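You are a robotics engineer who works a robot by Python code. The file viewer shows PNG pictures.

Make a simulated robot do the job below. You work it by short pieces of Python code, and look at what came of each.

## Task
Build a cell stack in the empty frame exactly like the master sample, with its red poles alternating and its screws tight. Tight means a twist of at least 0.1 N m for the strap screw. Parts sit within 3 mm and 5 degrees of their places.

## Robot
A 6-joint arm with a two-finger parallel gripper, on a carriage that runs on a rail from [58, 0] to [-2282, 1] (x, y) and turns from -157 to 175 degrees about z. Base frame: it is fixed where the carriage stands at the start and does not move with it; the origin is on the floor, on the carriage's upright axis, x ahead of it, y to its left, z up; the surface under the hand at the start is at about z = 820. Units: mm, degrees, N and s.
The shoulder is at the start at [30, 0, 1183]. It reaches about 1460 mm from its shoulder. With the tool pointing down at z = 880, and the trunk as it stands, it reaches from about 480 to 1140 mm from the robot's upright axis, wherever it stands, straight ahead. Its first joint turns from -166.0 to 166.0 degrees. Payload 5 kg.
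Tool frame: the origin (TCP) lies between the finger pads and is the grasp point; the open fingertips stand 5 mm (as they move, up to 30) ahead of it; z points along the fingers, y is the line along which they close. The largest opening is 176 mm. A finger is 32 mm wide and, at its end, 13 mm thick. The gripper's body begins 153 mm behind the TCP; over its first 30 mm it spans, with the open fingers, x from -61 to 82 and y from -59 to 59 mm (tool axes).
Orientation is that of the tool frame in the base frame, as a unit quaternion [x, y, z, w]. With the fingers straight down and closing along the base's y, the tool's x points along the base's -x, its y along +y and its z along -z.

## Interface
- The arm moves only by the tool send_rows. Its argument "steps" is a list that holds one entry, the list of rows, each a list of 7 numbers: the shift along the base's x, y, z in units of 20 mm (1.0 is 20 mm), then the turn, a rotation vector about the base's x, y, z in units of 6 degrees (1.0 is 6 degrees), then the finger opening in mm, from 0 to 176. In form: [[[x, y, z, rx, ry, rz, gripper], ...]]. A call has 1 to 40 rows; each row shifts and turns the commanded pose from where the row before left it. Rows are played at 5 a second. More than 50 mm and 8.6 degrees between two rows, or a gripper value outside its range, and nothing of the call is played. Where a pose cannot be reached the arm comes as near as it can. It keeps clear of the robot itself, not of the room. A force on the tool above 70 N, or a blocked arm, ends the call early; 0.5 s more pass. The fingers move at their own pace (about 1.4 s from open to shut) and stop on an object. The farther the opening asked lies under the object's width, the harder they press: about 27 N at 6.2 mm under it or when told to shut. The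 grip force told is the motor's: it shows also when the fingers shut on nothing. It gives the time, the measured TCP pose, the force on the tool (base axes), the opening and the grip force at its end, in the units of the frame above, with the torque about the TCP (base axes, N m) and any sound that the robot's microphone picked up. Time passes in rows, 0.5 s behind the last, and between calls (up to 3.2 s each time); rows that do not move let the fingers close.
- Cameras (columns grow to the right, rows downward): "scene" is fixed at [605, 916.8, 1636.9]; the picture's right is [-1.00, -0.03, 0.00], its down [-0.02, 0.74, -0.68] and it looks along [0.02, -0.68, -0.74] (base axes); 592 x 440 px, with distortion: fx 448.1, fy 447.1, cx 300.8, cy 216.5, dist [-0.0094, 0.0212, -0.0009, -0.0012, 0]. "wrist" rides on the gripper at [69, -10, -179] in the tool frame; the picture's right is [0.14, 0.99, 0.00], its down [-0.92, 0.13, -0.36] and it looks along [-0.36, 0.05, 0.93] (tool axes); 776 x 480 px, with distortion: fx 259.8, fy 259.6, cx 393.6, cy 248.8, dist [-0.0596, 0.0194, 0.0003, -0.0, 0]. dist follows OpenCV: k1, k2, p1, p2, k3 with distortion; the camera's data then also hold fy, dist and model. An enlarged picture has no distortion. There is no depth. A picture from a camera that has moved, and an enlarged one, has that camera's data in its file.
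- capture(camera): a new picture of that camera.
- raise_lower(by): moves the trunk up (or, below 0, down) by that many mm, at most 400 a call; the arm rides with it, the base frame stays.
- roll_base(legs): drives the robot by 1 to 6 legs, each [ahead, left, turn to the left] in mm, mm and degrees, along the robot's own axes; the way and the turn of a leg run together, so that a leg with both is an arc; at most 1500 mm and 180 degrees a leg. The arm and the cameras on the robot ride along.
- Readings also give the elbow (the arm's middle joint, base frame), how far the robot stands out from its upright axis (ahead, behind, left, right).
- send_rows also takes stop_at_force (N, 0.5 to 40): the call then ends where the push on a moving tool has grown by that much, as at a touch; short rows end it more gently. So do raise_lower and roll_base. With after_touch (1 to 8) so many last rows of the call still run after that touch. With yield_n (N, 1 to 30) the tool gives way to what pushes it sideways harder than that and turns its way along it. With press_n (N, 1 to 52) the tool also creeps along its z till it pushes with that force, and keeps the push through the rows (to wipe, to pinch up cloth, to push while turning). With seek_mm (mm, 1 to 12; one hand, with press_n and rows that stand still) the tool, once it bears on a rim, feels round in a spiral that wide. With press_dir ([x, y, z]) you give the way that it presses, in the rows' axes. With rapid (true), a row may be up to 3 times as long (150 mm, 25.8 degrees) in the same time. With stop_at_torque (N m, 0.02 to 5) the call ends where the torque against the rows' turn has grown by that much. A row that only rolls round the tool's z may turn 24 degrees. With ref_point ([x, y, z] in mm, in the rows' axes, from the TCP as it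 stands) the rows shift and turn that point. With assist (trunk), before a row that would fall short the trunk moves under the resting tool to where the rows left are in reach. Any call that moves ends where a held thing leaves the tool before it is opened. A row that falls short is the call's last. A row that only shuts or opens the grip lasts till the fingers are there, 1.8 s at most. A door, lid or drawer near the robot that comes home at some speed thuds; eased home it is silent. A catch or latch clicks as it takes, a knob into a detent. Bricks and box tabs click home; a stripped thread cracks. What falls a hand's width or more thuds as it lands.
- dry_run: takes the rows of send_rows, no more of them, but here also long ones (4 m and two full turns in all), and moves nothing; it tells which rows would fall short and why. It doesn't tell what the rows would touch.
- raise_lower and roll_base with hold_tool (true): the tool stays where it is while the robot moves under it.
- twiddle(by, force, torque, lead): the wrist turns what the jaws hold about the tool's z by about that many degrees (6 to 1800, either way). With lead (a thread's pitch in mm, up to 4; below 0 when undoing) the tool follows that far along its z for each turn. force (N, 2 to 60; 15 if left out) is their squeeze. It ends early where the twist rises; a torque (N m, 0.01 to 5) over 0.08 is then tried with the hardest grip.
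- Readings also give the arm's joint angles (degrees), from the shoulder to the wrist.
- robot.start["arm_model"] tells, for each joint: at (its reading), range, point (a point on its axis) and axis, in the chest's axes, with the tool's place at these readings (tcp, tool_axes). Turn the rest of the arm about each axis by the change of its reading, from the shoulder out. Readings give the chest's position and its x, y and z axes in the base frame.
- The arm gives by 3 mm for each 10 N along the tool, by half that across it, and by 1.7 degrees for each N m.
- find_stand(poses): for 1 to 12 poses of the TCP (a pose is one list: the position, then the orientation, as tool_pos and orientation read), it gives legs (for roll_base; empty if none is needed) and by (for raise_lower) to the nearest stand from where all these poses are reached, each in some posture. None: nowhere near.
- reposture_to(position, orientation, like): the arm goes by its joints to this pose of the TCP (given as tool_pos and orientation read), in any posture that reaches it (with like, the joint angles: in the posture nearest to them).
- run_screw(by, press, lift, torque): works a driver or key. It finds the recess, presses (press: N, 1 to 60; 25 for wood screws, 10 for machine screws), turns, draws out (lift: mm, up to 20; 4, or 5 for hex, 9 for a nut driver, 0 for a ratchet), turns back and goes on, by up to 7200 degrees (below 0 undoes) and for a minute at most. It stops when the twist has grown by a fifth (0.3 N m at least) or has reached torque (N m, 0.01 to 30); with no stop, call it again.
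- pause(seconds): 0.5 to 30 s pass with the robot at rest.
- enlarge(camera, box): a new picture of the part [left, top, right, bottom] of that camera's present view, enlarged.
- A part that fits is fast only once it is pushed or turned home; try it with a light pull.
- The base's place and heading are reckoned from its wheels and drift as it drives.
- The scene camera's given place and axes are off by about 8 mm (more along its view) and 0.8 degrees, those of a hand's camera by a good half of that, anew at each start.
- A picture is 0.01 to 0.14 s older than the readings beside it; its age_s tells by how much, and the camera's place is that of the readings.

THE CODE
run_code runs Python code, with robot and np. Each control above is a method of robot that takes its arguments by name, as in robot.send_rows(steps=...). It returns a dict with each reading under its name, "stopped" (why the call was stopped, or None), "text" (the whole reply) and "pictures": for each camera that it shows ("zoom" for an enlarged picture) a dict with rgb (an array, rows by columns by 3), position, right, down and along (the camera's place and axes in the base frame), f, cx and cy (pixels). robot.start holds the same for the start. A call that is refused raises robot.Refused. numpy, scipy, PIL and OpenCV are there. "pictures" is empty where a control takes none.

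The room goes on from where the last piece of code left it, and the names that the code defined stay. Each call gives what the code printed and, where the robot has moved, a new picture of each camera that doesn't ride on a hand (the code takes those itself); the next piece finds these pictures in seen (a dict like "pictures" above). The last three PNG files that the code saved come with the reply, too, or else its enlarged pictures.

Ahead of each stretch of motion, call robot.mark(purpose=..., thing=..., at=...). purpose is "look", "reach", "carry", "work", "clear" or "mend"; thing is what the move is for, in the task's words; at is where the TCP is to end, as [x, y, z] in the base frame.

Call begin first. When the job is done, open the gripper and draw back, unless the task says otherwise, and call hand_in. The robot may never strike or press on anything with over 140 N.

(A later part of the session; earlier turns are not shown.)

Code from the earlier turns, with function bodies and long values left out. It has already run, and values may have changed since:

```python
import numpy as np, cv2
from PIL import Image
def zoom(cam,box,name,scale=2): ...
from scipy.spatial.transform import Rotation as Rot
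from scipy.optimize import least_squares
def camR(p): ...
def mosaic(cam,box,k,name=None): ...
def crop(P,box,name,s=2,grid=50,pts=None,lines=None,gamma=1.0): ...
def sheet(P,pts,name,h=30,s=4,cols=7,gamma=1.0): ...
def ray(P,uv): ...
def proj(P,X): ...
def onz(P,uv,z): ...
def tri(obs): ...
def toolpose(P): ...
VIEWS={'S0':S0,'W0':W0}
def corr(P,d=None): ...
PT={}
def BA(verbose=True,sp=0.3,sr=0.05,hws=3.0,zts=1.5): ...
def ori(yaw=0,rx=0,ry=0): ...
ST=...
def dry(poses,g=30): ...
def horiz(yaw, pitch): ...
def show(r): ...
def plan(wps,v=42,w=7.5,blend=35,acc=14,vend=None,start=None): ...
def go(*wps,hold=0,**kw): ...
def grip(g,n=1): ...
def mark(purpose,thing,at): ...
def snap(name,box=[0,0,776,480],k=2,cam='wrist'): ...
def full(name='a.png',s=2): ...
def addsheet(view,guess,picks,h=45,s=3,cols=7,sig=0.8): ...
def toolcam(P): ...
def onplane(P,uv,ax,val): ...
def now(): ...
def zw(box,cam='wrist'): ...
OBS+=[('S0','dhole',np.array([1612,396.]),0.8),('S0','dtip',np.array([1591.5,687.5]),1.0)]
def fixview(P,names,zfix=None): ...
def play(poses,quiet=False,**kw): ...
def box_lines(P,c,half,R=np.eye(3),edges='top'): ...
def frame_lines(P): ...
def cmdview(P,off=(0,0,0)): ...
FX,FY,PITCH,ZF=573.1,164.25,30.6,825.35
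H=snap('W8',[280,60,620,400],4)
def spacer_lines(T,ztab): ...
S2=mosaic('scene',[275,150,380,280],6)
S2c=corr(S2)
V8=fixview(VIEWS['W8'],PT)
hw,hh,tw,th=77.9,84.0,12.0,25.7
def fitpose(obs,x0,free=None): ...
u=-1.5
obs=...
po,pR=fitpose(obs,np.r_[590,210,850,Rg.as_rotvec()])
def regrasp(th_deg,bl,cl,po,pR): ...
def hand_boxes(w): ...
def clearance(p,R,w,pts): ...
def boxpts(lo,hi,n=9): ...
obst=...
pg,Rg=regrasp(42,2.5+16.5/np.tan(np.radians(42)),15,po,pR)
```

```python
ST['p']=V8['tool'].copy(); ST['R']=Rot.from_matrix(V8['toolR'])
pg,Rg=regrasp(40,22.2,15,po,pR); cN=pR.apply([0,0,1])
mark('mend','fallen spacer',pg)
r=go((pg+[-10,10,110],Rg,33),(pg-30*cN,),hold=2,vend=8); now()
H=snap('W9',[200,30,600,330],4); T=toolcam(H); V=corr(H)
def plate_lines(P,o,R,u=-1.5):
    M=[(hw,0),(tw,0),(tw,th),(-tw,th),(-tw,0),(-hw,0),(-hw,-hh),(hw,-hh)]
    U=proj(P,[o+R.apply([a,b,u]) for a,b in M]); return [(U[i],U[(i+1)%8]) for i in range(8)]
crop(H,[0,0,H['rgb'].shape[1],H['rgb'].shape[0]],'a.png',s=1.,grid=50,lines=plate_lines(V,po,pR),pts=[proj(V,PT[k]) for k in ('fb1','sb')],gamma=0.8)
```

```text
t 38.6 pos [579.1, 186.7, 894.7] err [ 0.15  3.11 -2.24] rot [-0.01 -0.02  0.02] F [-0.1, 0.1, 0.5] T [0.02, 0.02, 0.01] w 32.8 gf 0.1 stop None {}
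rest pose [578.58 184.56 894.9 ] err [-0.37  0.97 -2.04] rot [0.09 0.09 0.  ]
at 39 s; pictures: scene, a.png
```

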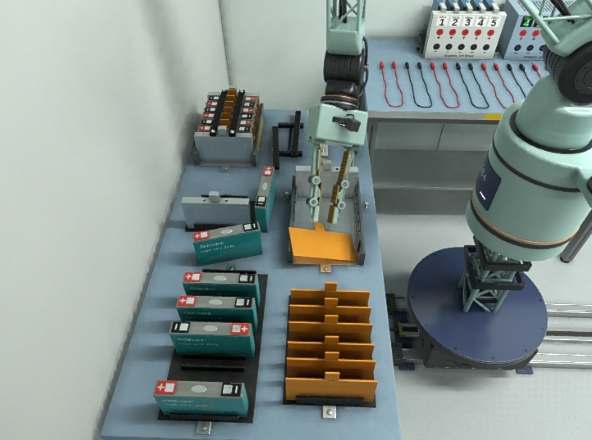

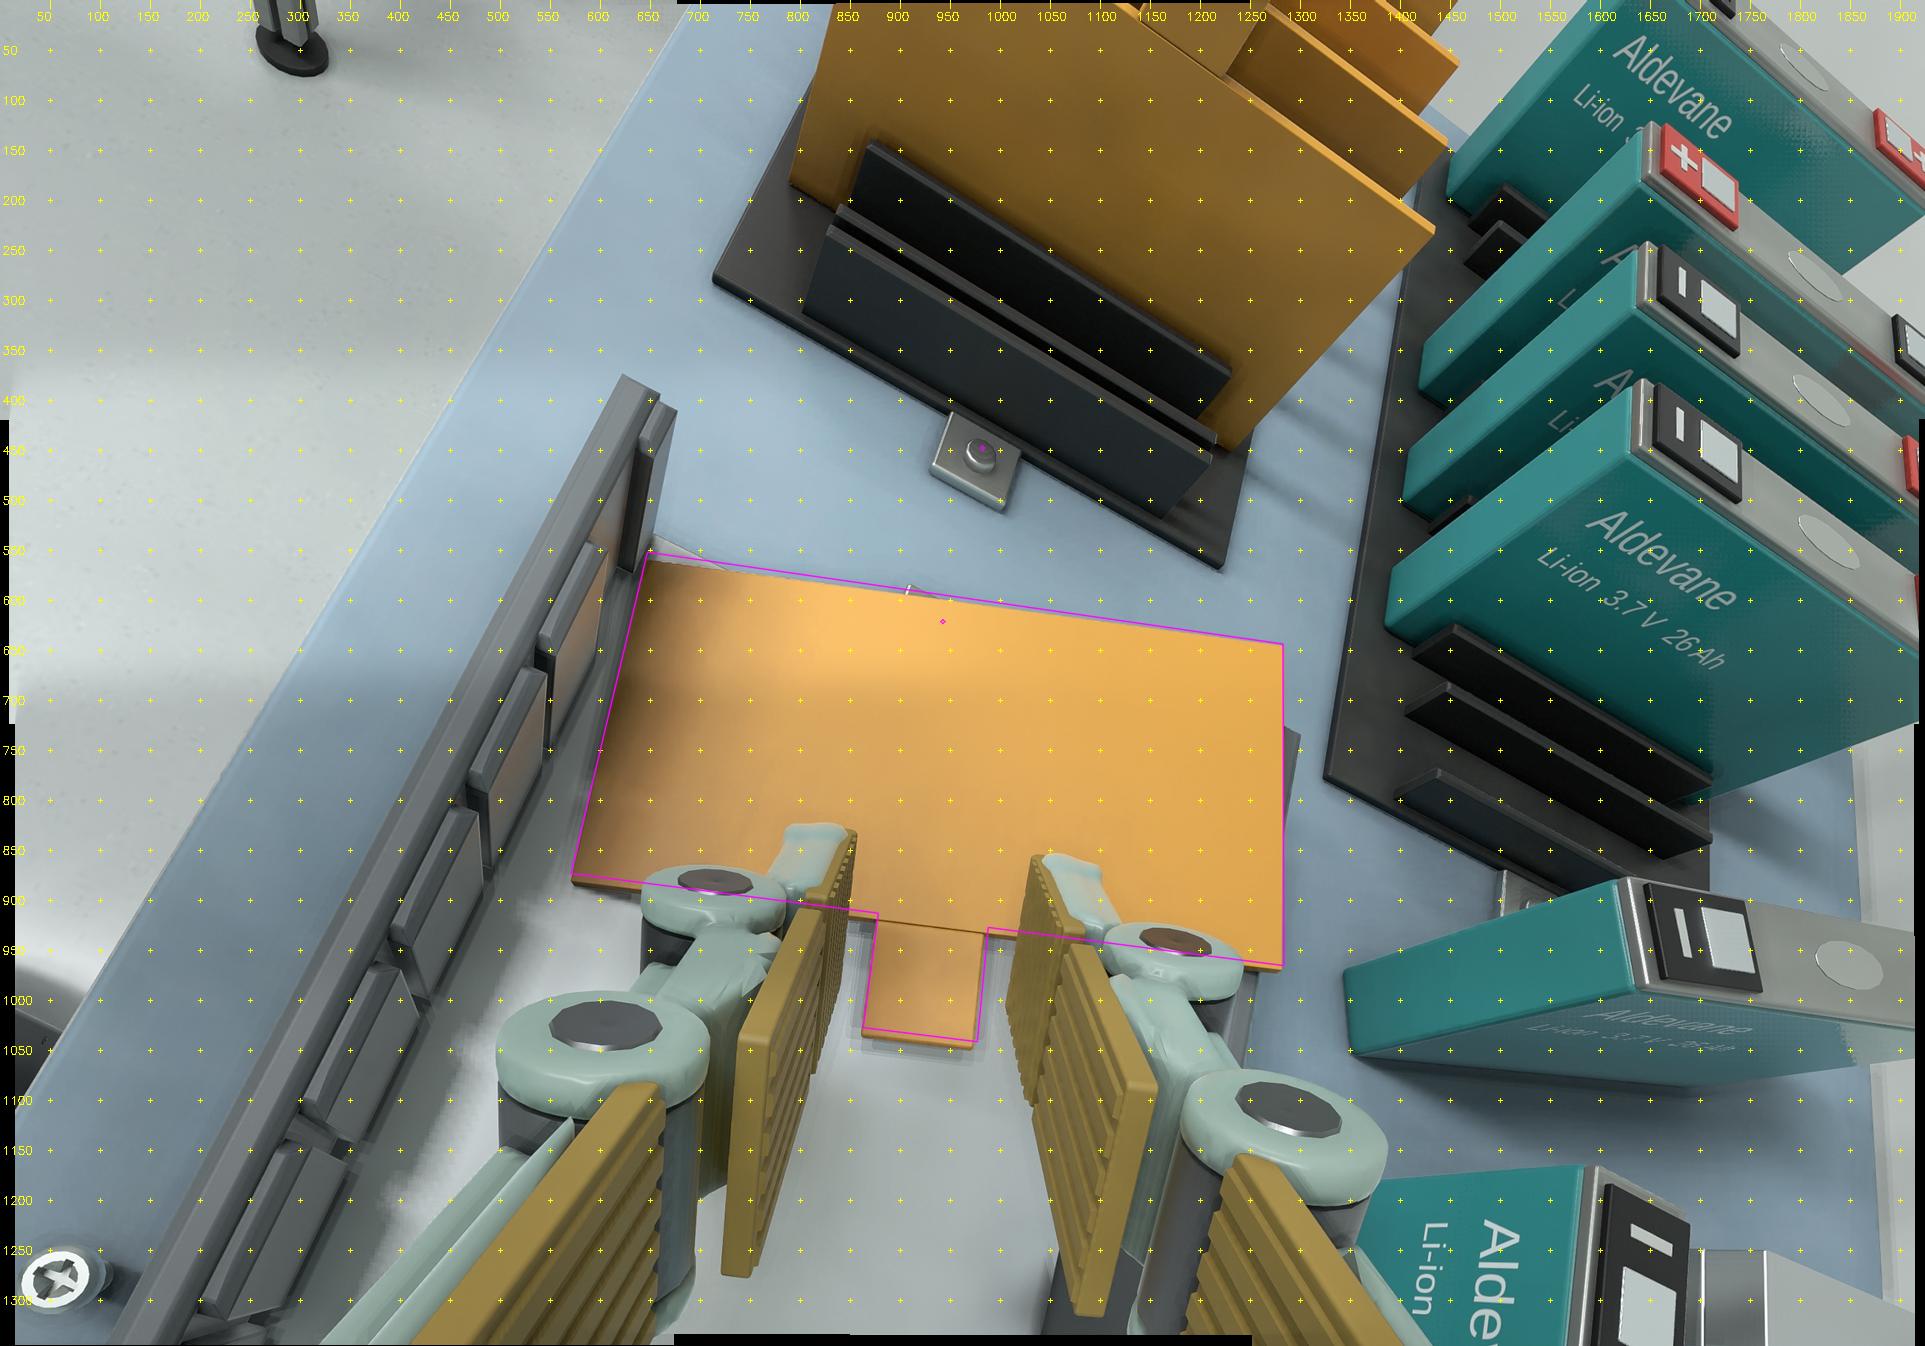

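```python
W9=H
mm={'a':(-hw,-hh,u),'b':(hw,-hh,u),'c':(hw,0,u),'d':(-hw,0,u),'e':(-tw,th,u),'f':(tw,th,u),'g':(-tw,0,u),'h':(tw,0,u)}
g9={k:proj(V,po+pR.apply(m)) for k,m in mm.items()}
for k in ('sb','sc4','cB','cC','cD','cE'): g9[k]=proj(V,PT[k])
sheet(W9,g9,'a.png',h=40,s=3,cols=7,gamma=0.8)
```

```text
at 39 s; pictures: a.png
```

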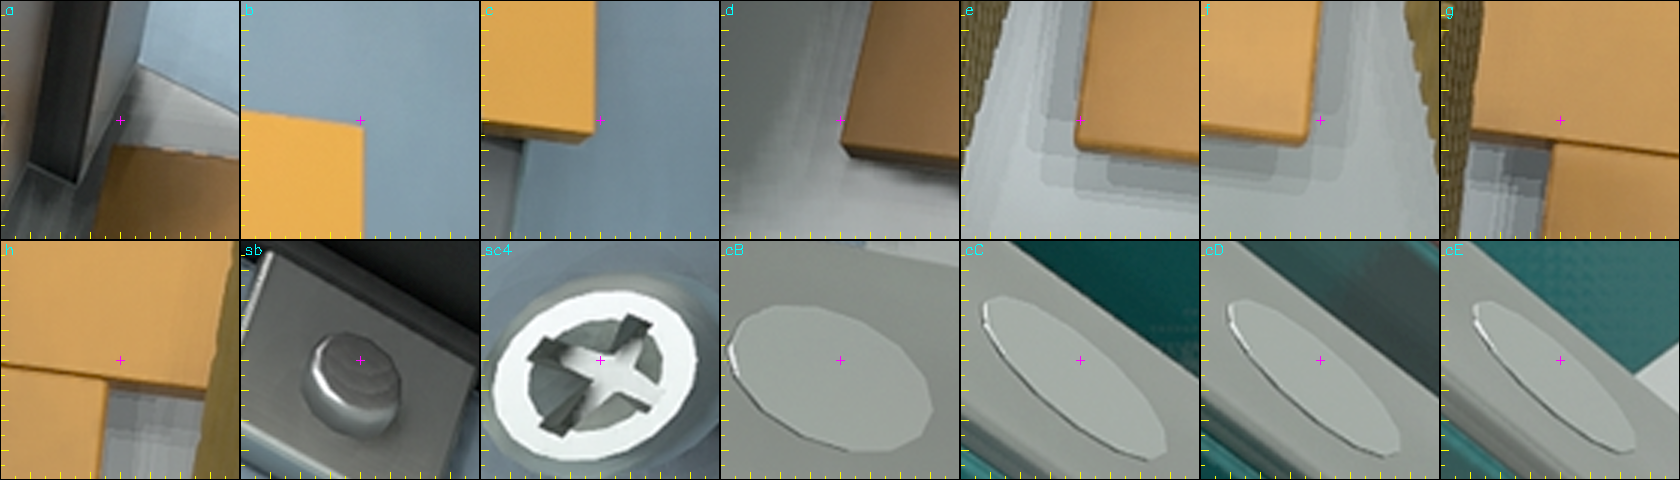

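```python
def sheetuv(guess,picks,h,s,cols):
    keys=list(guess); out={}
    for k,q in picks.items():
        i=keys.index(k); out[k]=np.array(guess[k])+(np.array(q[:2])-[(i%cols)*2*h*s+h*s,(i//cols)*2*h*s+h*s])/s
    return out
addsheet('W9',g9,dict(sb=(356,371),sc4=(595,375),cB=(830,378),cC=(1074,378),cD=(1313,377),cE=(1554,377)),h=40,s=3,cols=7)
OBS[:]=[o for o in OBS if o[0]!='W8']
x=BA(verbose=False,sp=0.8,sr=0.1)
V9=fixview(W9,PT); print('true',V9['tool'],'cmd',ST['p'],(Rot.from_matrix(V9['toolR'])*ST['R'].inv()).as_rotvec(degrees=True))
OBS.append(('W8','fb1',np.array([529,627.5]),0.8)); OBS.append(('W8','sb',np.array([679.5,635.]),0.8)); V8=fixview(VIEWS['W8'],PT); S2c=corr(S2)
uv9=sheetuv(g9,dict(a=(111,145),b=(364,126),c=(594,131),d=(841,144),e=(1076,143),f=(1308,133),g=(1554,140),h=(107,380)),40,3,7)
obs2=[((S2c if o[0]['cam']=='scene' else V8),o[1],o[2]) for o in obs]+[(V9,mm[k],uv9[k]) for k in uv9]
po,pR=fitpose(obs2,np.r_[po,pR.as_rotvec()]); print(po,pR.as_matrix())
for k in ['L0','L7','R7','R6a','R2a','R3a','R3b','fb0','fb1','Tp']: print(k,PT[k])
```

```text
rms 0.43822855547226314 scene [-6.79 -3.69 -8.34  0.84 -0.16 -0.4 ] [1.27 1.24 2.09 0.05 0.06 0.06] 
wrist [ 0.67 -3.5  17.55 -0.2  -0.06  0.05] [0.25 0.42 1.01 0.06 0.06 0.05] pad [15.87 88.11  5.03 40.31 89.78 -0.02]
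W0 [ 0.91 -0.46 -0.01 -0.05 -0.01  0.02]
W1 [-0.47 -0.1   0.08 -0.06  0.03 -0.09]
W2 [-0.55  0.16 -0.15  0.    0.02  0.04]
W3 [ 0.32  0.01  0.21 -0.   -0.05  0.03]
W4 [-0.39  0.27 -0.33  0.    0.04 -0.02]
W5 [ 0.35 -0.15 -0.24  0.01 -0.01 -0.02]
W9 [-0.21  0.28  0.37 -0.01 -0.04  0.05]
true [578.37 184.84 895.27] cmd [578.95 183.59 896.94] [0.07 0.04 0.06]
res [ 0.4 -0.6 -2.   1.2  1.5 -1.5  1.4  1.2 -0.5  0.6  0.7  1.8 -1.   0.5 -0.4  0.3 -0.8  0.5 -1.  -0.7 -0.7  1.3  0.1 -0.4  0.1  1.1  1.  -1.  -2.8
  0.5  0.1  0.6 -1.1 -0.  -0.8 -1.3  1.6  1.5 -0.3 -0.4  1.9 -1. ]
[587.86 212.68 850.06] [[ 0.94  0.17  0.3 ]
 [ 0.17 -0.99  0.04]
 [ 0.3   0.02 -0.95]]
L0 [498.03  49.87 824.32]
L7 [498.09 278.5  824.31]
R7 [648.08 278.51 824.32]
R6a [647.94 253.75 824.32]
R2a [648.19 131.61 824.32]
R3a [648.09 162.27 824.32]
R3b [648.17 135.7  824.32]
fb0 [573.25  24.53 826.49]
fb1 [573.17 304.76 826.4 ]
Tp [660.07 292.34 867.36]
at 39 s; pictures: none, as the robot has not moved
```

```python
ZF=824.3
def regrasp(th_deg,bl,cl,po,pR):
    t=np.radians(th_deg); a,b,c=pR.as_matrix().T
    z=np.cos(t)*c-np.sin(t)*b; x=-np.sin(t)*c-np.cos(t)*b; R=Rot.from_matrix(np.array([x,a,z]).T)
    low=po+bl*b+cl*c; return low-R.apply([-15.9,0,29.3]),R
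ST['p']=V9['tool'].copy(); ST['R']=Rot.from_matrix(V9['toolR'])
pg,Rg=regrasp(40,22.4,15,po,pR); print(pg,[(pg+Rg.apply([-16,s,29.3]))[2] for s in(-29,-16)])
r=go((pg,Rg,33),v=10,stop_at_force=4); now()
z=zw([320,195,470,290]); T=toolcam(z)
crop(z,[0,0,776,480],'a.png',s=2,grid=40,lines=plate_lines(cmdview(z),po,pR))
zoom('scene',[295,195,365,255],'b.png')
```

```text
[587.57 183.4  867.35] [np.float64(827.356648628366), np.float64(831.2411840776757)]
t 40.1 pos [587.7, 185.8, 866.2] err [ 0.13  2.4  -1.15] rot [-0.25  0.17  0.02] F [0.0, -0.3, 0.9] T [0.11, 0.0, 0.07] w 32.8 gf 0.1 stop None {}
rest pose [587.71 185.71 868.55] err [0.15 2.31 1.19] rot [-0.18  0.14 -0.07]
at 40 s; pictures: scene, a.png, b.png
```

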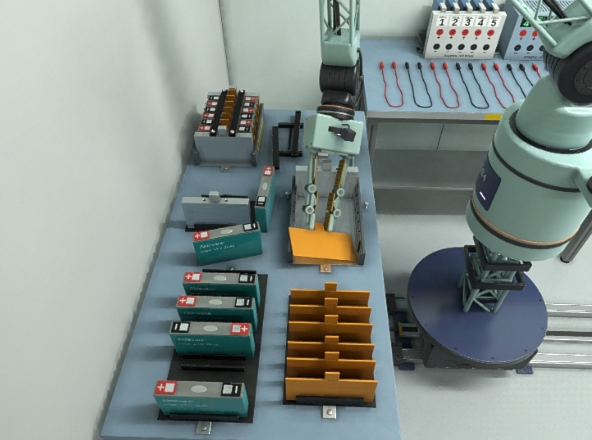

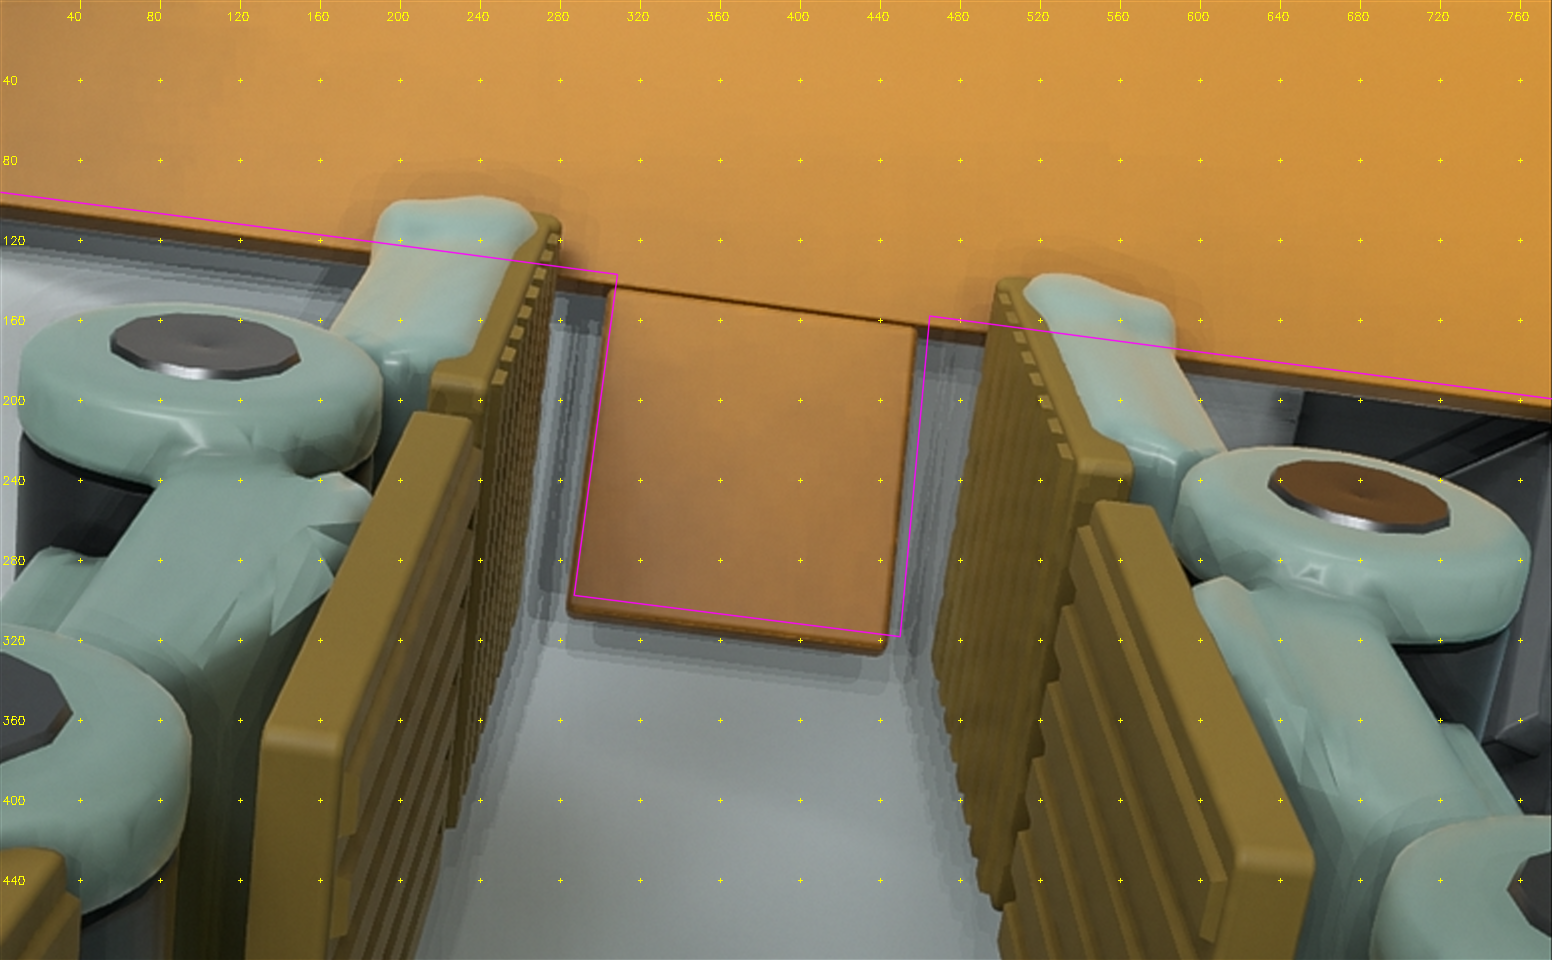

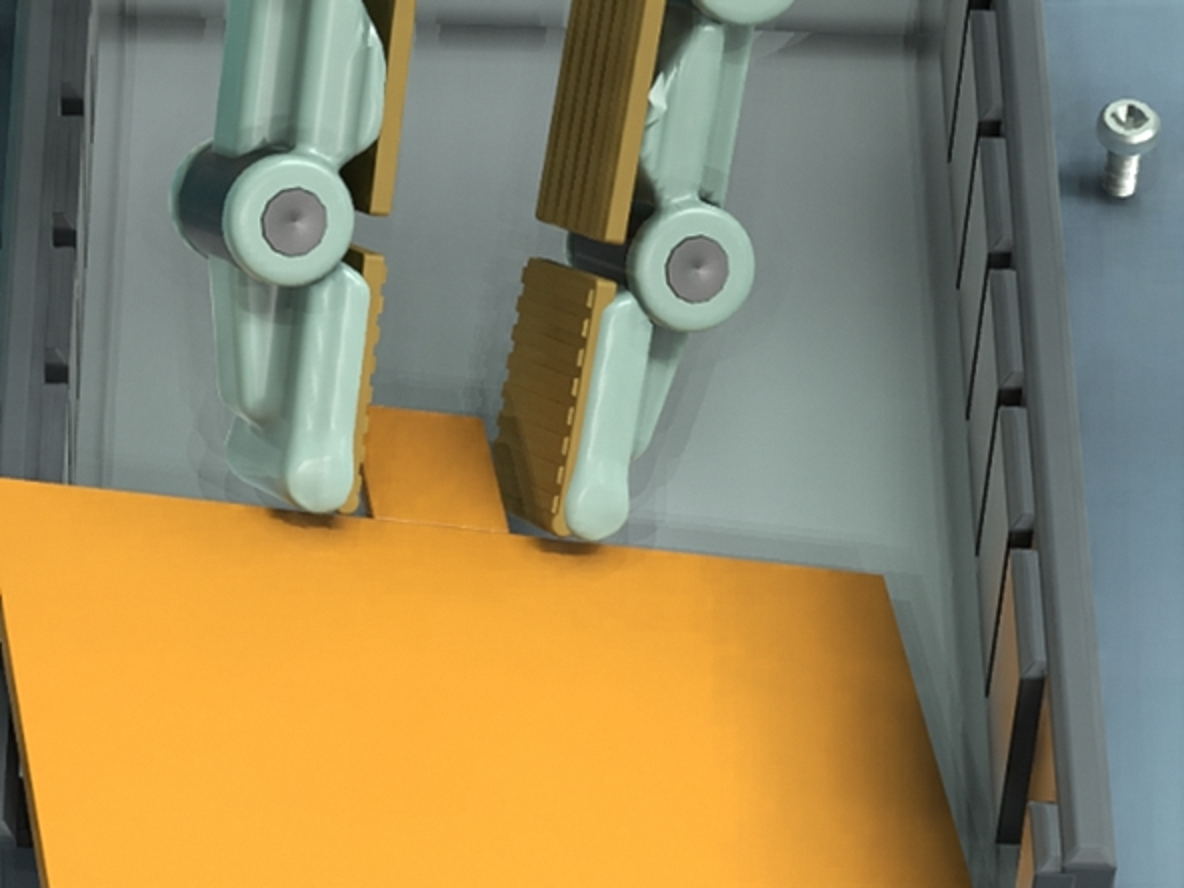

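```python
r=grip(14,2); now()
Ha=zw([290,110,520,290]); 
r=go((ST['p']+[-2,0,40],),v=14,acc=5,hold=1); now()
Hb=zw([290,110,520,290])
Image.fromarray(np.vstack([Ha['rgb'],Hb['rgb']])).resize((1164,1440),Image.BICUBIC).save('a.png')
```

```text
t 41.1 pos [587.7, 185.9, 866.2] err [ 0.13  2.5  -1.15] rot [-0.25  0.17  0.02] F [-0.2, -0.3, 1.1] T [-0.03, -0.01, 0.03] w 24.2 gf 24.1 stop None {}
rest pose [587.65 185.73 868.67] err [0.08 2.33 1.31] rot [-0.17  0.13 -0.07]
t 42.6 pos [585.7, 185.2, 905.6] err [ 0.13  1.8  -1.75] rot [-0.1  -0.14 -0.26] F [2.0, 0.2, 0.4] T [-0.04, -0.11, -0.19] w 24.2 gf 24.7 stop None {}
rest pose [584.37 186.22 907.34] err [-1.2   2.82 -0.02] rot [ 0.05 -0.21 -0.24]
at 43 s; pictures: scene, a.png
```

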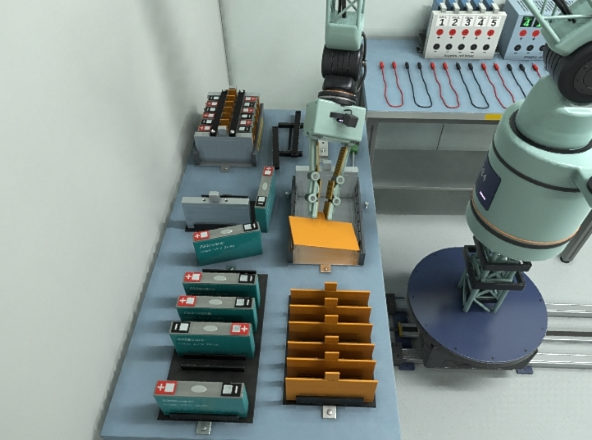

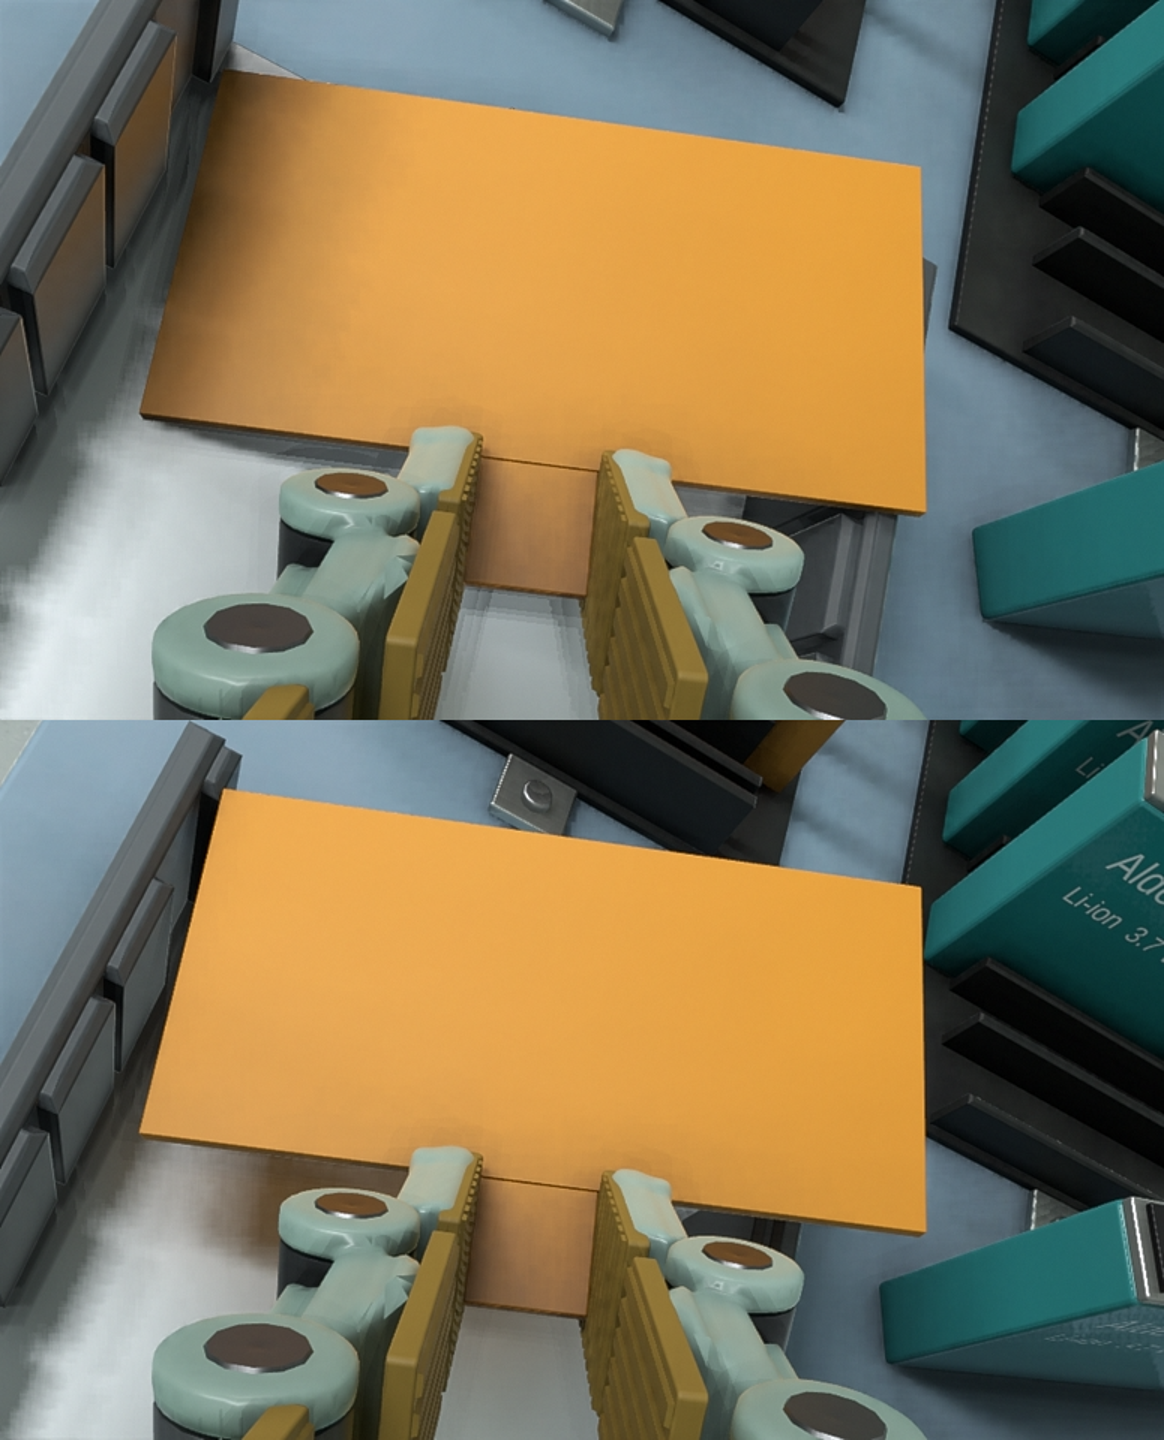

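```python
Rrel=Rg.inv()*pR; orel=Rg.inv().apply(po-(pg+[0,1.0,0.3])); print(orel,Rrel.as_matrix())
Rup=Rot.from_matrix(np.array([[1,0,0],[0,0,1],[0,-1,0]]).T)
def tool_for(o,Rp):
    R=Rp*Rrel.inv(); return np.array(o,float)-R.apply(orel),R
Rhalf=Rot.from_rotvec((Rup*pR.inv()).as_rotvec()*0.5)*pR
w1=(ST['p']+[5,0,30],); w2=tool_for((580,180,978),Rhalf); w3=tool_for((FX,125,985),Rup); w4=tool_for((FX,80,968),Rup)
print(w3[1].apply([0,0,1]),dry([(w1[0],Rg),w2,w3,w4,tool_for((FX,73,908),Rup)],14))
mark('mend','fallen spacer, to its slot beside the end plate',tool_for((FX,73,908.3),Rup)[0])
r=go(w1,w2,w3,w4,v=24,w=5,acc=6,hold=2); now()
H=snap('W10',[200,0,600,330],4); T=toolcam(H); V=corr(H)
crop(H,[0,0,H['rgb'].shape[1],H['rgb'].shape[0]],'a.png',s=1.,grid=50,lines=plate_lines(T,orel,Rrel)+frame_lines(V),pts=[proj(V,PT[k]) for k in ('sc2','sc4','sc1')],gamma=0.8)
```

```text
[ 9.99 -0.26 31.77] [[ 0.   -0.77 -0.64]
 [ 1.    0.   -0.  ]
 [ 0.   -0.64  0.77]]
[ 0.   -0.77 -0.64] every row is in reach
t 48.9 pos [574.2, 100.1, 994.1] err [ 0.84  2.19 -1.97] rot [ 0.06 -0.07  0.03] F [0.3, 0.3, -0.9] T [0.03, 0.0, 0.03] w 24.2 gf 24.8 stop None {}
rest pose [574.26  99.77 994.96] err [ 0.91  1.85 -1.12] rot [ 0.24  0.02 -0.  ]
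at 49 s; pictures: scene, a.png
```

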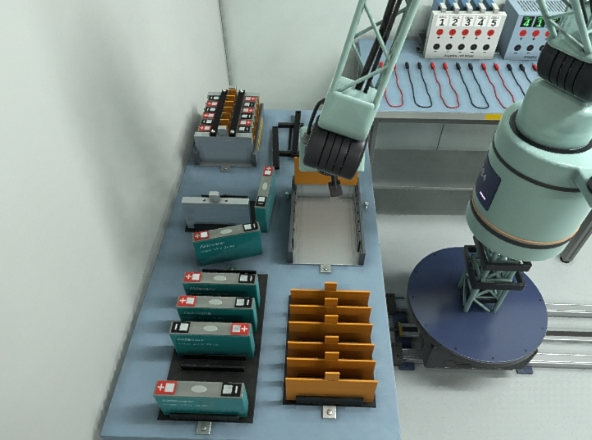

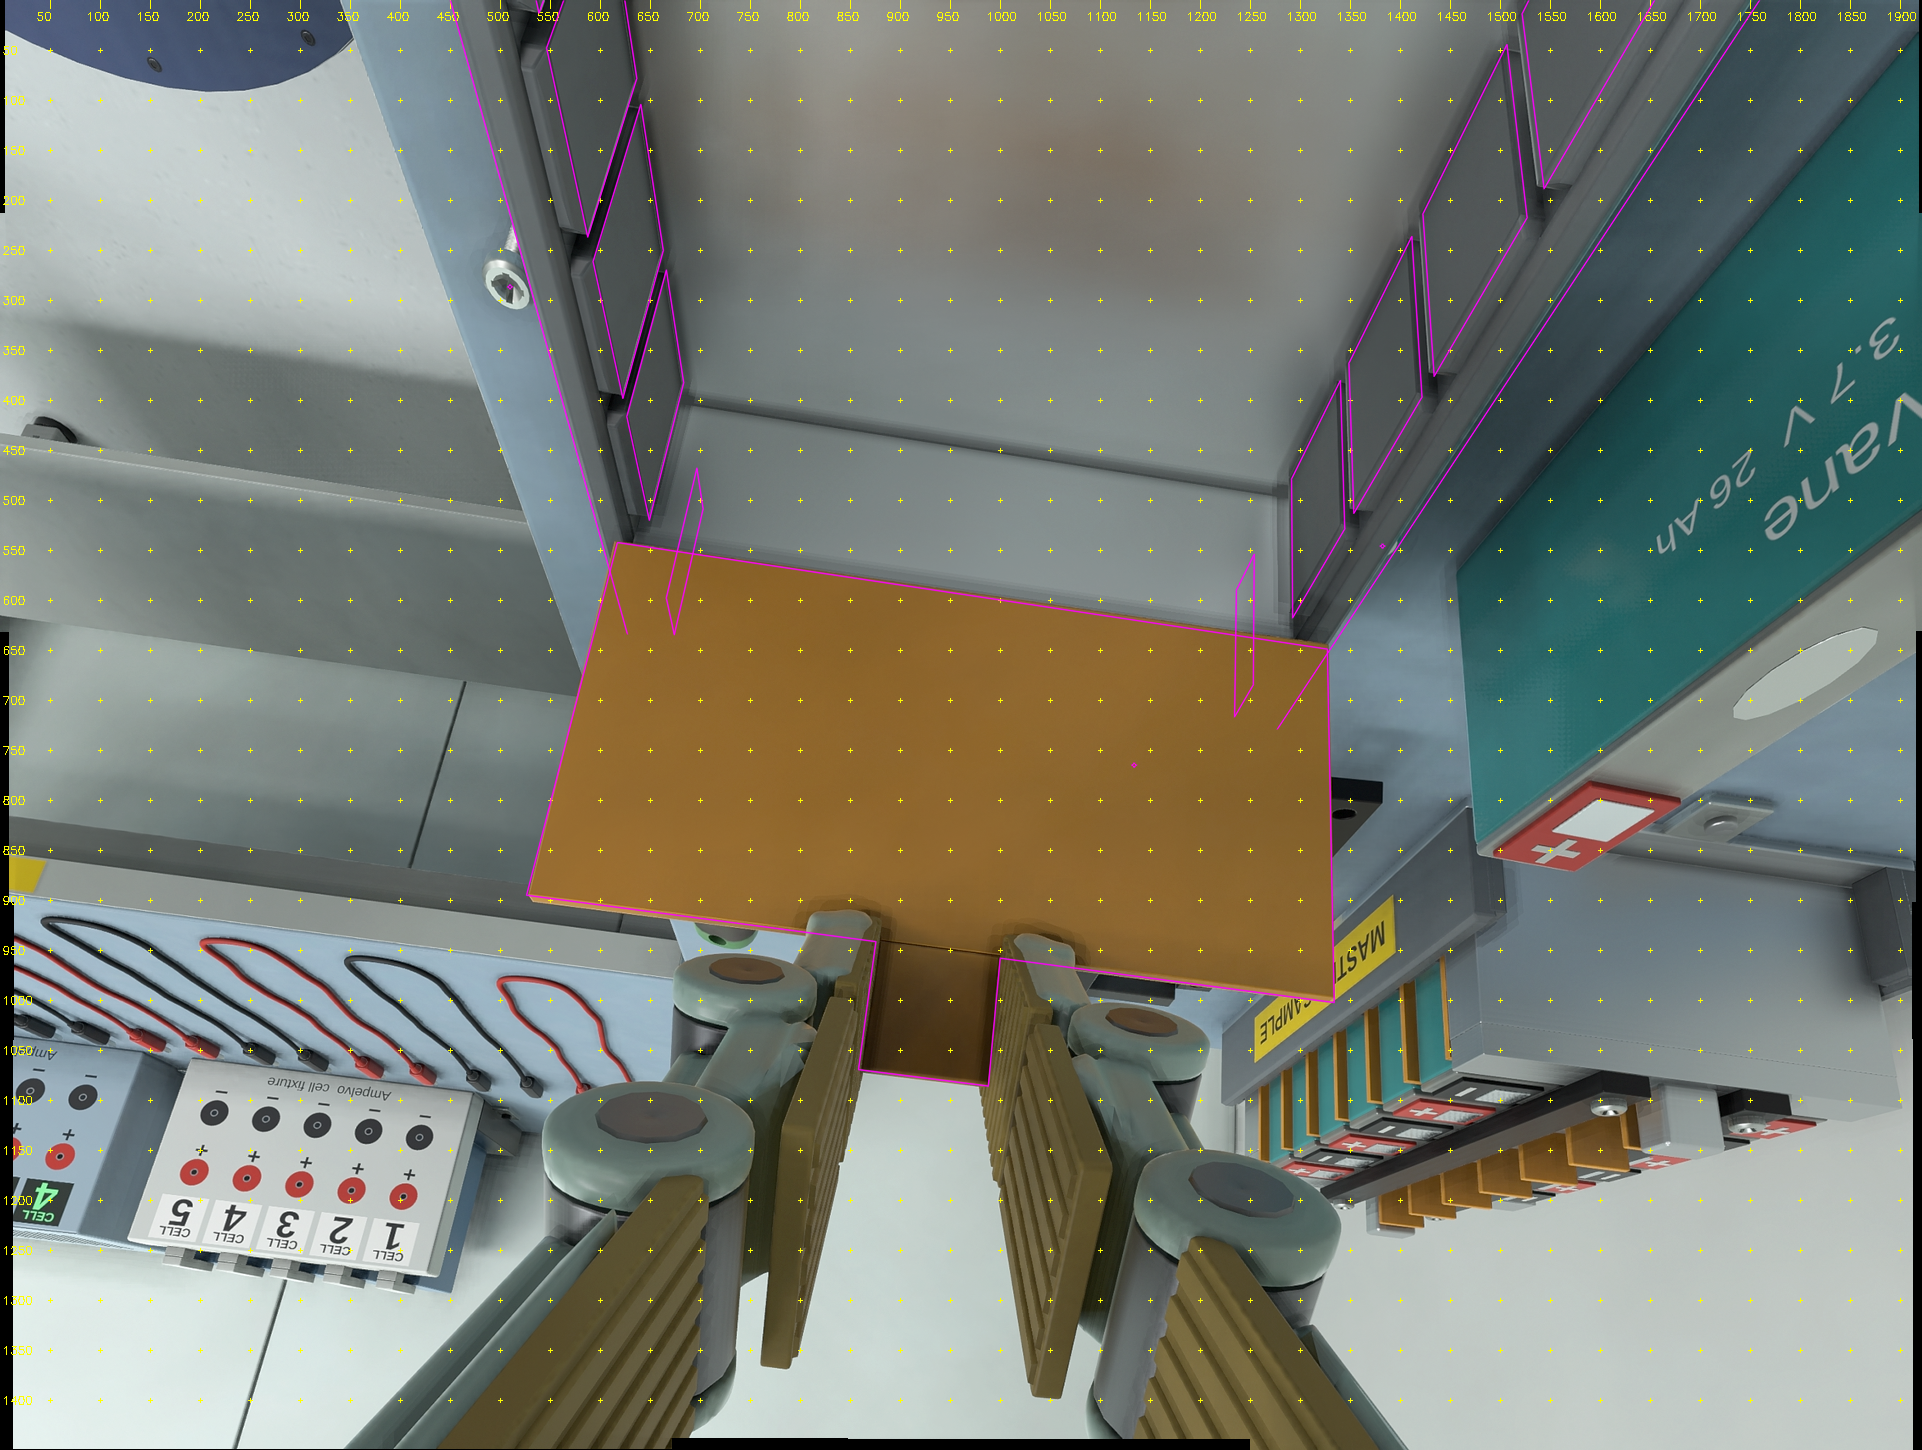

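```python
W10=H
g10={k:proj(T,orel+Rrel.apply(m)) for k,m in mm.items()}
for k in ('sc4','m3','m4','mb','cA','s2b'): g10[k]=proj(V,PT[k])
for k,X in {'l1':(FX-74.95,FY-2*PITCH+2.05,865.8),'l2':(FX-74.95,FY-PITCH+2.05,865.8),'r1':(FX+74.95,FY-2*PITCH+2.05,865.8),'r2':(FX+74.95,FY-PITCH+2.05,865.8),'r3':(FX+74.95,FY+2.05,865.8)}.items(): g10[k]=proj(V,X)
sheet(W10,g10,'a.png',h=40,s=3,cols=7,gamma=0.7)
S3=zw([280,140,375,211],'scene'); S3c=corr(S3); Rn,tn=toolpose(W10)
crop(S3,[0,0,592,444],'b.png',s=3,grid=20,lines=plate_lines(S3c,tn+Rn@orel,Rot.from_matrix(Rn)*Rrel))
```

```text
at 49 s; pictures: a.png, b.png
```

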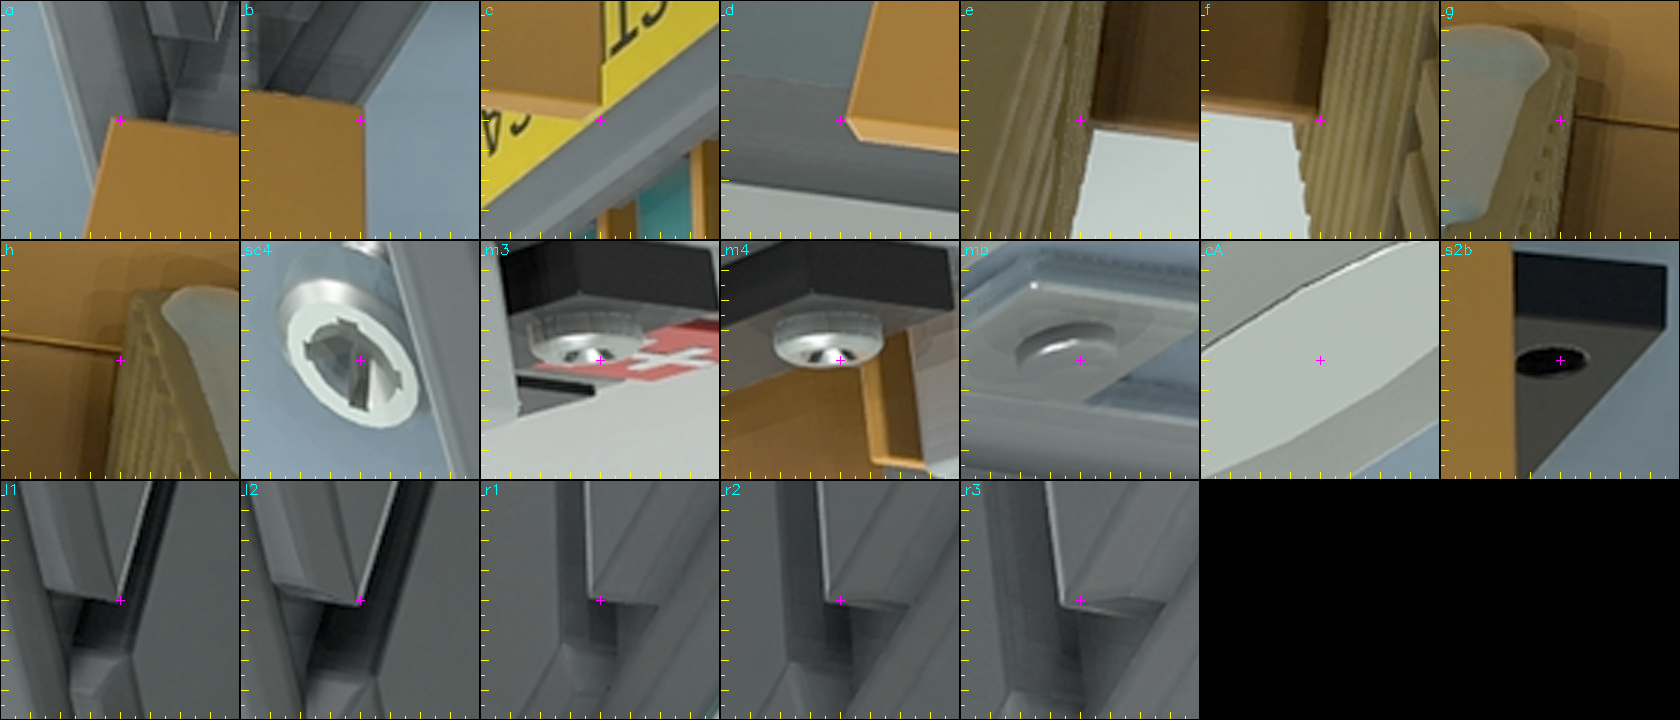

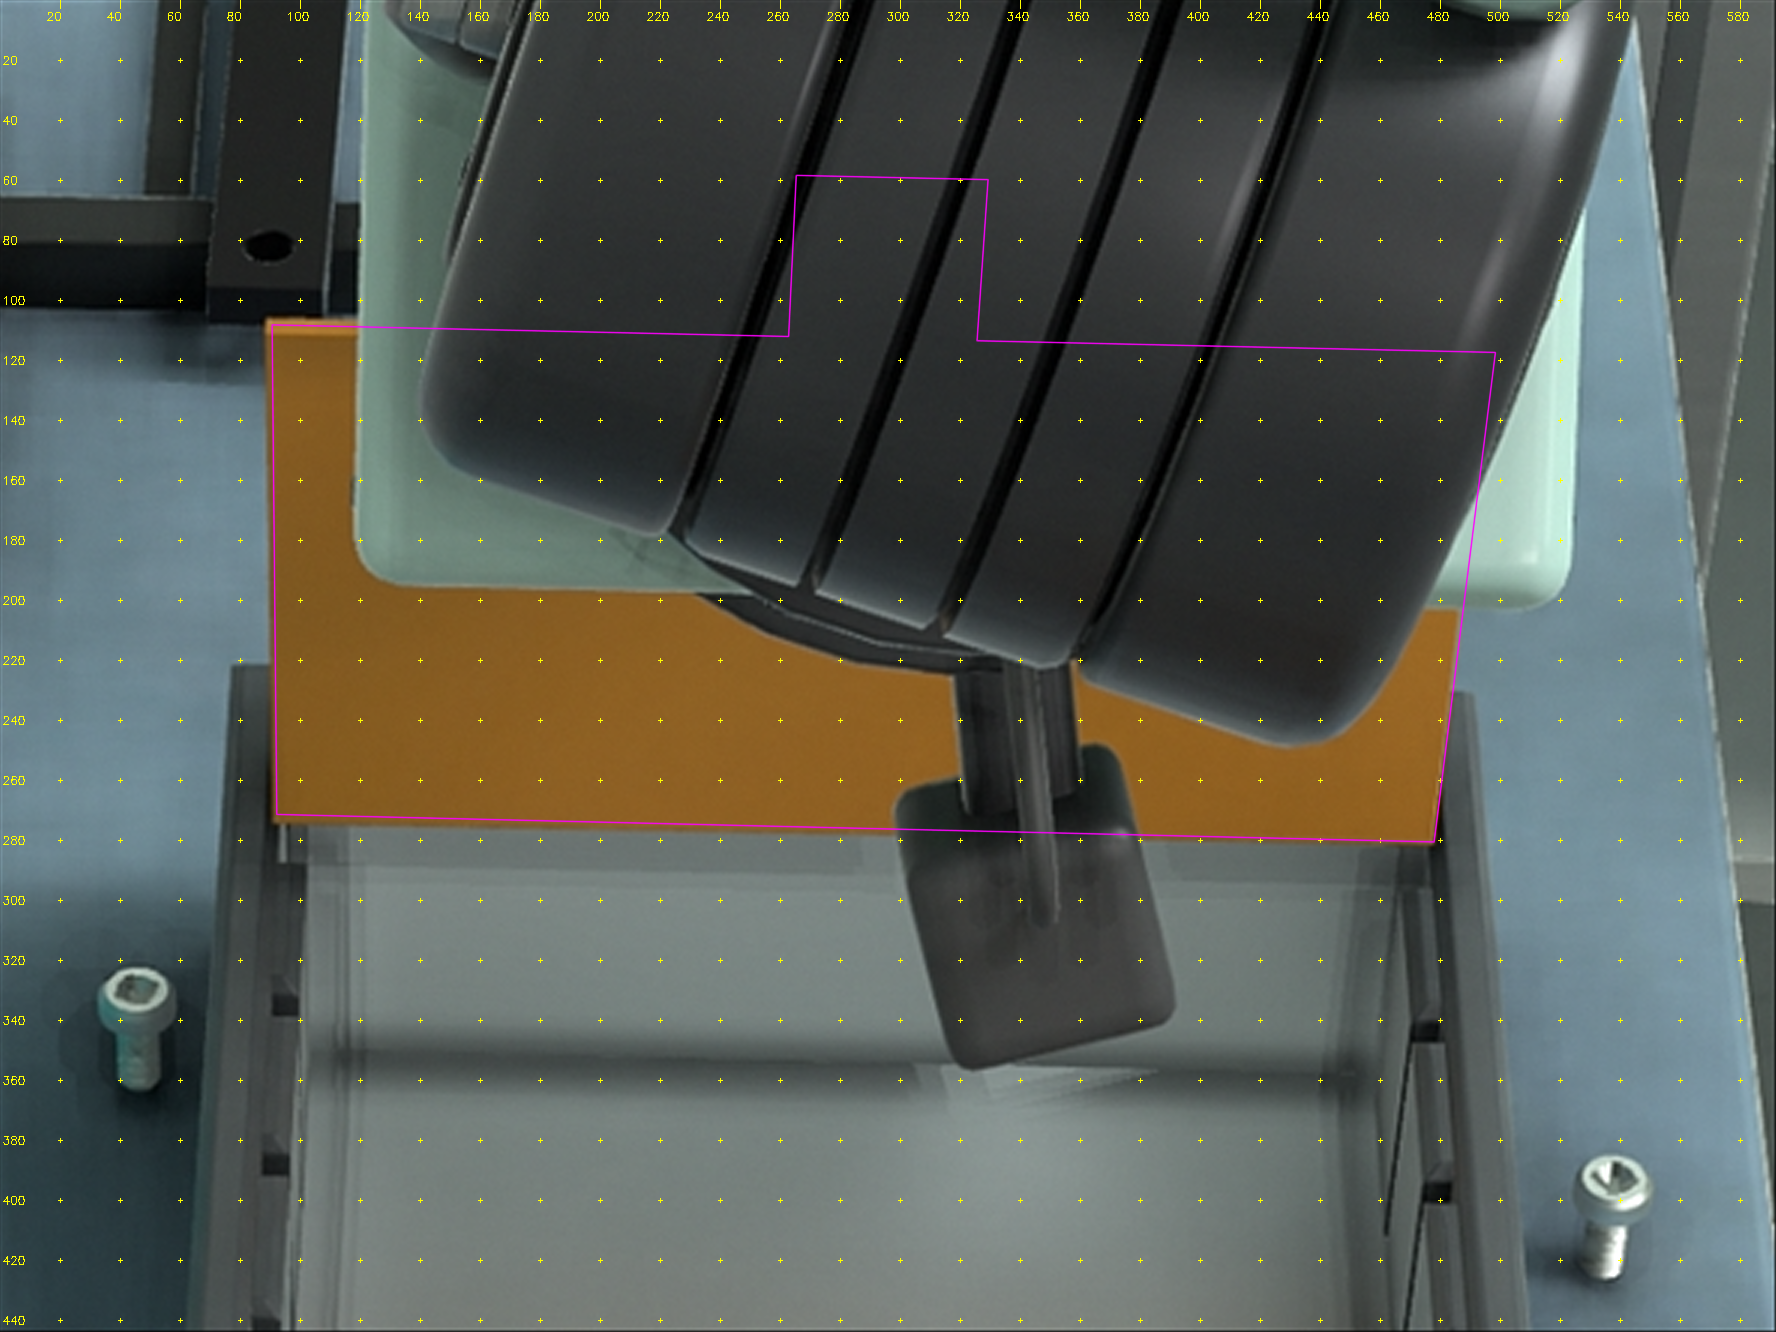

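```python
addsheet('W10',g10,dict(sc4=(353,365),m3=(587,354),m4=(828,352),mb=(1063,358,1.2),s2b=(1552,362),cA=(1313,358,3)),h=40,s=3,cols=7)
x=BA(verbose=False,sp=0.8,sr=0.1) if False else None
for k,X in {'l1':(FX-74.95,FY-2*PITCH+2.05,865.8),'l2':(FX-74.95,FY-PITCH+2.05,865.8),'r1':(FX+74.95,FY-2*PITCH+2.05,865.8),'r2':(FX+74.95,FY-PITCH+2.05,865.8),'r3':(FX+74.95,FY+2.05,865.8)}.items(): PT[k]=np.array(X)
addsheet('W10',g10,dict(l1=(118,600,1.5),l2=(358,606,1.5),r1=(590,597,1.5),r2=(828,601,1.5),r3=(1064,605,1.5)),h=40,s=3,cols=7)
V10=fixview(W10,PT); print('true',V10['tool'],'cmd',ST['p'],(Rot.from_matrix(V10['toolR'])*ST['R'].inv()).as_rotvec(degrees=True))
for o in OBS:
    if o[0]=='W10': print(o[1],proj(V10,PT[o[1]])-o[2])
uv10=sheetuv(g10,dict(a=(111,117),b=(364,105),c=(602,106),d=(847,119),e=(1090,121),f=(1321,111),g=(1573,115),h=(122,353)),40,3,7)
obs3=[(V10,mm[k],uv10[k]) for k in 'abcd']+[(S3c,(hw,-hh,u),(91,274.3)),(S3c,(-hw,-hh,u),(477.5,281.7)),(S3c,(hw,0,u),(88.5,111))]
def resj(x):
    r=[]
    for k,ob in enumerate((obs2,obs3)):
        R=Rot.from_rotvec(x[6*k+3:6*k+6]).as_matrix()
        for P,m,uv in ob:
            m=np.array(m,float)
            if abs(m[0])>50: m[0]=np.sign(m[0])*x[12]
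            if m[1]<-50: m[1]=-x[13]
            if m[1]>10: m[1]=x[14]
            r+=list(proj(P,x[6*k:6*k+3]+R@m)-uv)
    return np.array(r)
s=least_squares(resj,np.r_[po,pR.as_rotvec(),FX,82,968,Rup.as_rotvec(),77.9,84,25.7]); print(s.x[12:],np.round(s.fun,1))
o3,R3=s.x[6:9],Rot.from_rotvec(s.x[9:12]); print(o3,(R3*Rup.inv()).as_rotvec(degrees=True))
for m in [(s.x[12],-s.x[13],0),(-s.x[12],-s.x[13],0)]: print(o3+R3.apply(m))
print('EP foot',onz(V10,(690,404),ZF),onz(V10,(1275,496),ZF), 'EP top',onz(corr(S2),(201,173),913.5),onz(corr(S2),(576,181),913.5),onz(corr(S2),(326.5,160),913.5))
```

```text
true [574.22 100.03 995.23] cmd [573.36  97.91 996.07] [ 0.32 -0.15  0.11]
sc4 [ 0.63 -0.45]
m3 [ 0.43 -0.06]
m4 [0.75 1.  ]
mb [ 0.99 -0.33]
s2b [-0.24 -1.05]
cA [-2.58 -0.46]
l1 [-0.69  0.95]
l2 [-0.45 -0.76]
r1 [0.34 1.19]
r2 [0.55 0.28]
r3 [ 1.09 -0.21]
[78.06 83.82 25.75] [-0.  -0.4 -1.7  1.5  1.1 -1.8  1.6  1.2 -0.5  0.8  0.7  2.  -0.7  0.2 -0.7 -0.1 -0.6  0.9 -0.8 -0.7 -0.6  1.3  0.3 -0.3  0.3  1.1  0.3 -0.5 -2.1
  1.   0.8  0.5 -1.7 -0.2 -0.9 -1.3  1.5  1.6 -0.3 -0.5  1.8 -1.1  1.1 -0.5 -0.6 -0.4  0.7 -0.3 -0.4  0.4  0.3 -0.2  0.5 -0.2  0.7 -1.1]
[574.36  81.83 966.28] [0.88 0.18 0.22]
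[652.15  83.41 882.22]
[496.02  82.82 882.72]
EP foot [499.55  69.19 824.3 ] [646.97  69.11 824.3 ] EP top [650.63  70.1  913.5 ] [495.22  69.61 913.5 ] [598.62  59.96 913.5 ]
at 49 s; pictures: none, as the robot has not moved
```

```python
FX,FY=573.1,164.2
ST['p']=V10['tool'].copy(); ST['R']=Rot.from_matrix(V10['toolR'])
Rrel=ST['R'].inv()*R3; orel=ST['R'].inv().apply(o3-ST['p'])
r=go(tool_for((FX,72.5,962),Rup),tool_for((FX,72.3,944),Rup),v=8,blend=3,stop_at_force=5,hold=1); now(); 
H=snap('W11',[250,60,560,330],3); T=toolcam(H); V=cmdview(H)
crop(H,[0,0,H['rgb'].shape[1],H['rgb'].shape[0]],'a.png',s=1.5,grid=50,lines=plate_lines(T,orel,Rrel)+frame_lines(V),pts=[proj(V,PT[k]) for k in ('sc4',)],gamma=0.7)
```

```text
t 50.4 pos [572.7, 90.5, 972.8] err [-0.24 -0.44  0.13] rot [-0.37  0.3   0.03] F [-0.2, -0.4, -0.6] T [-0.06, 0.03, -0.05] w 24.2 gf 24.2 stop None {}
rest pose [571.33  91.96 973.34] err [-1.61  1.02  0.68] rot [-0.43  0.38  0.  ]
at 50 s; pictures: scene, a.png
```

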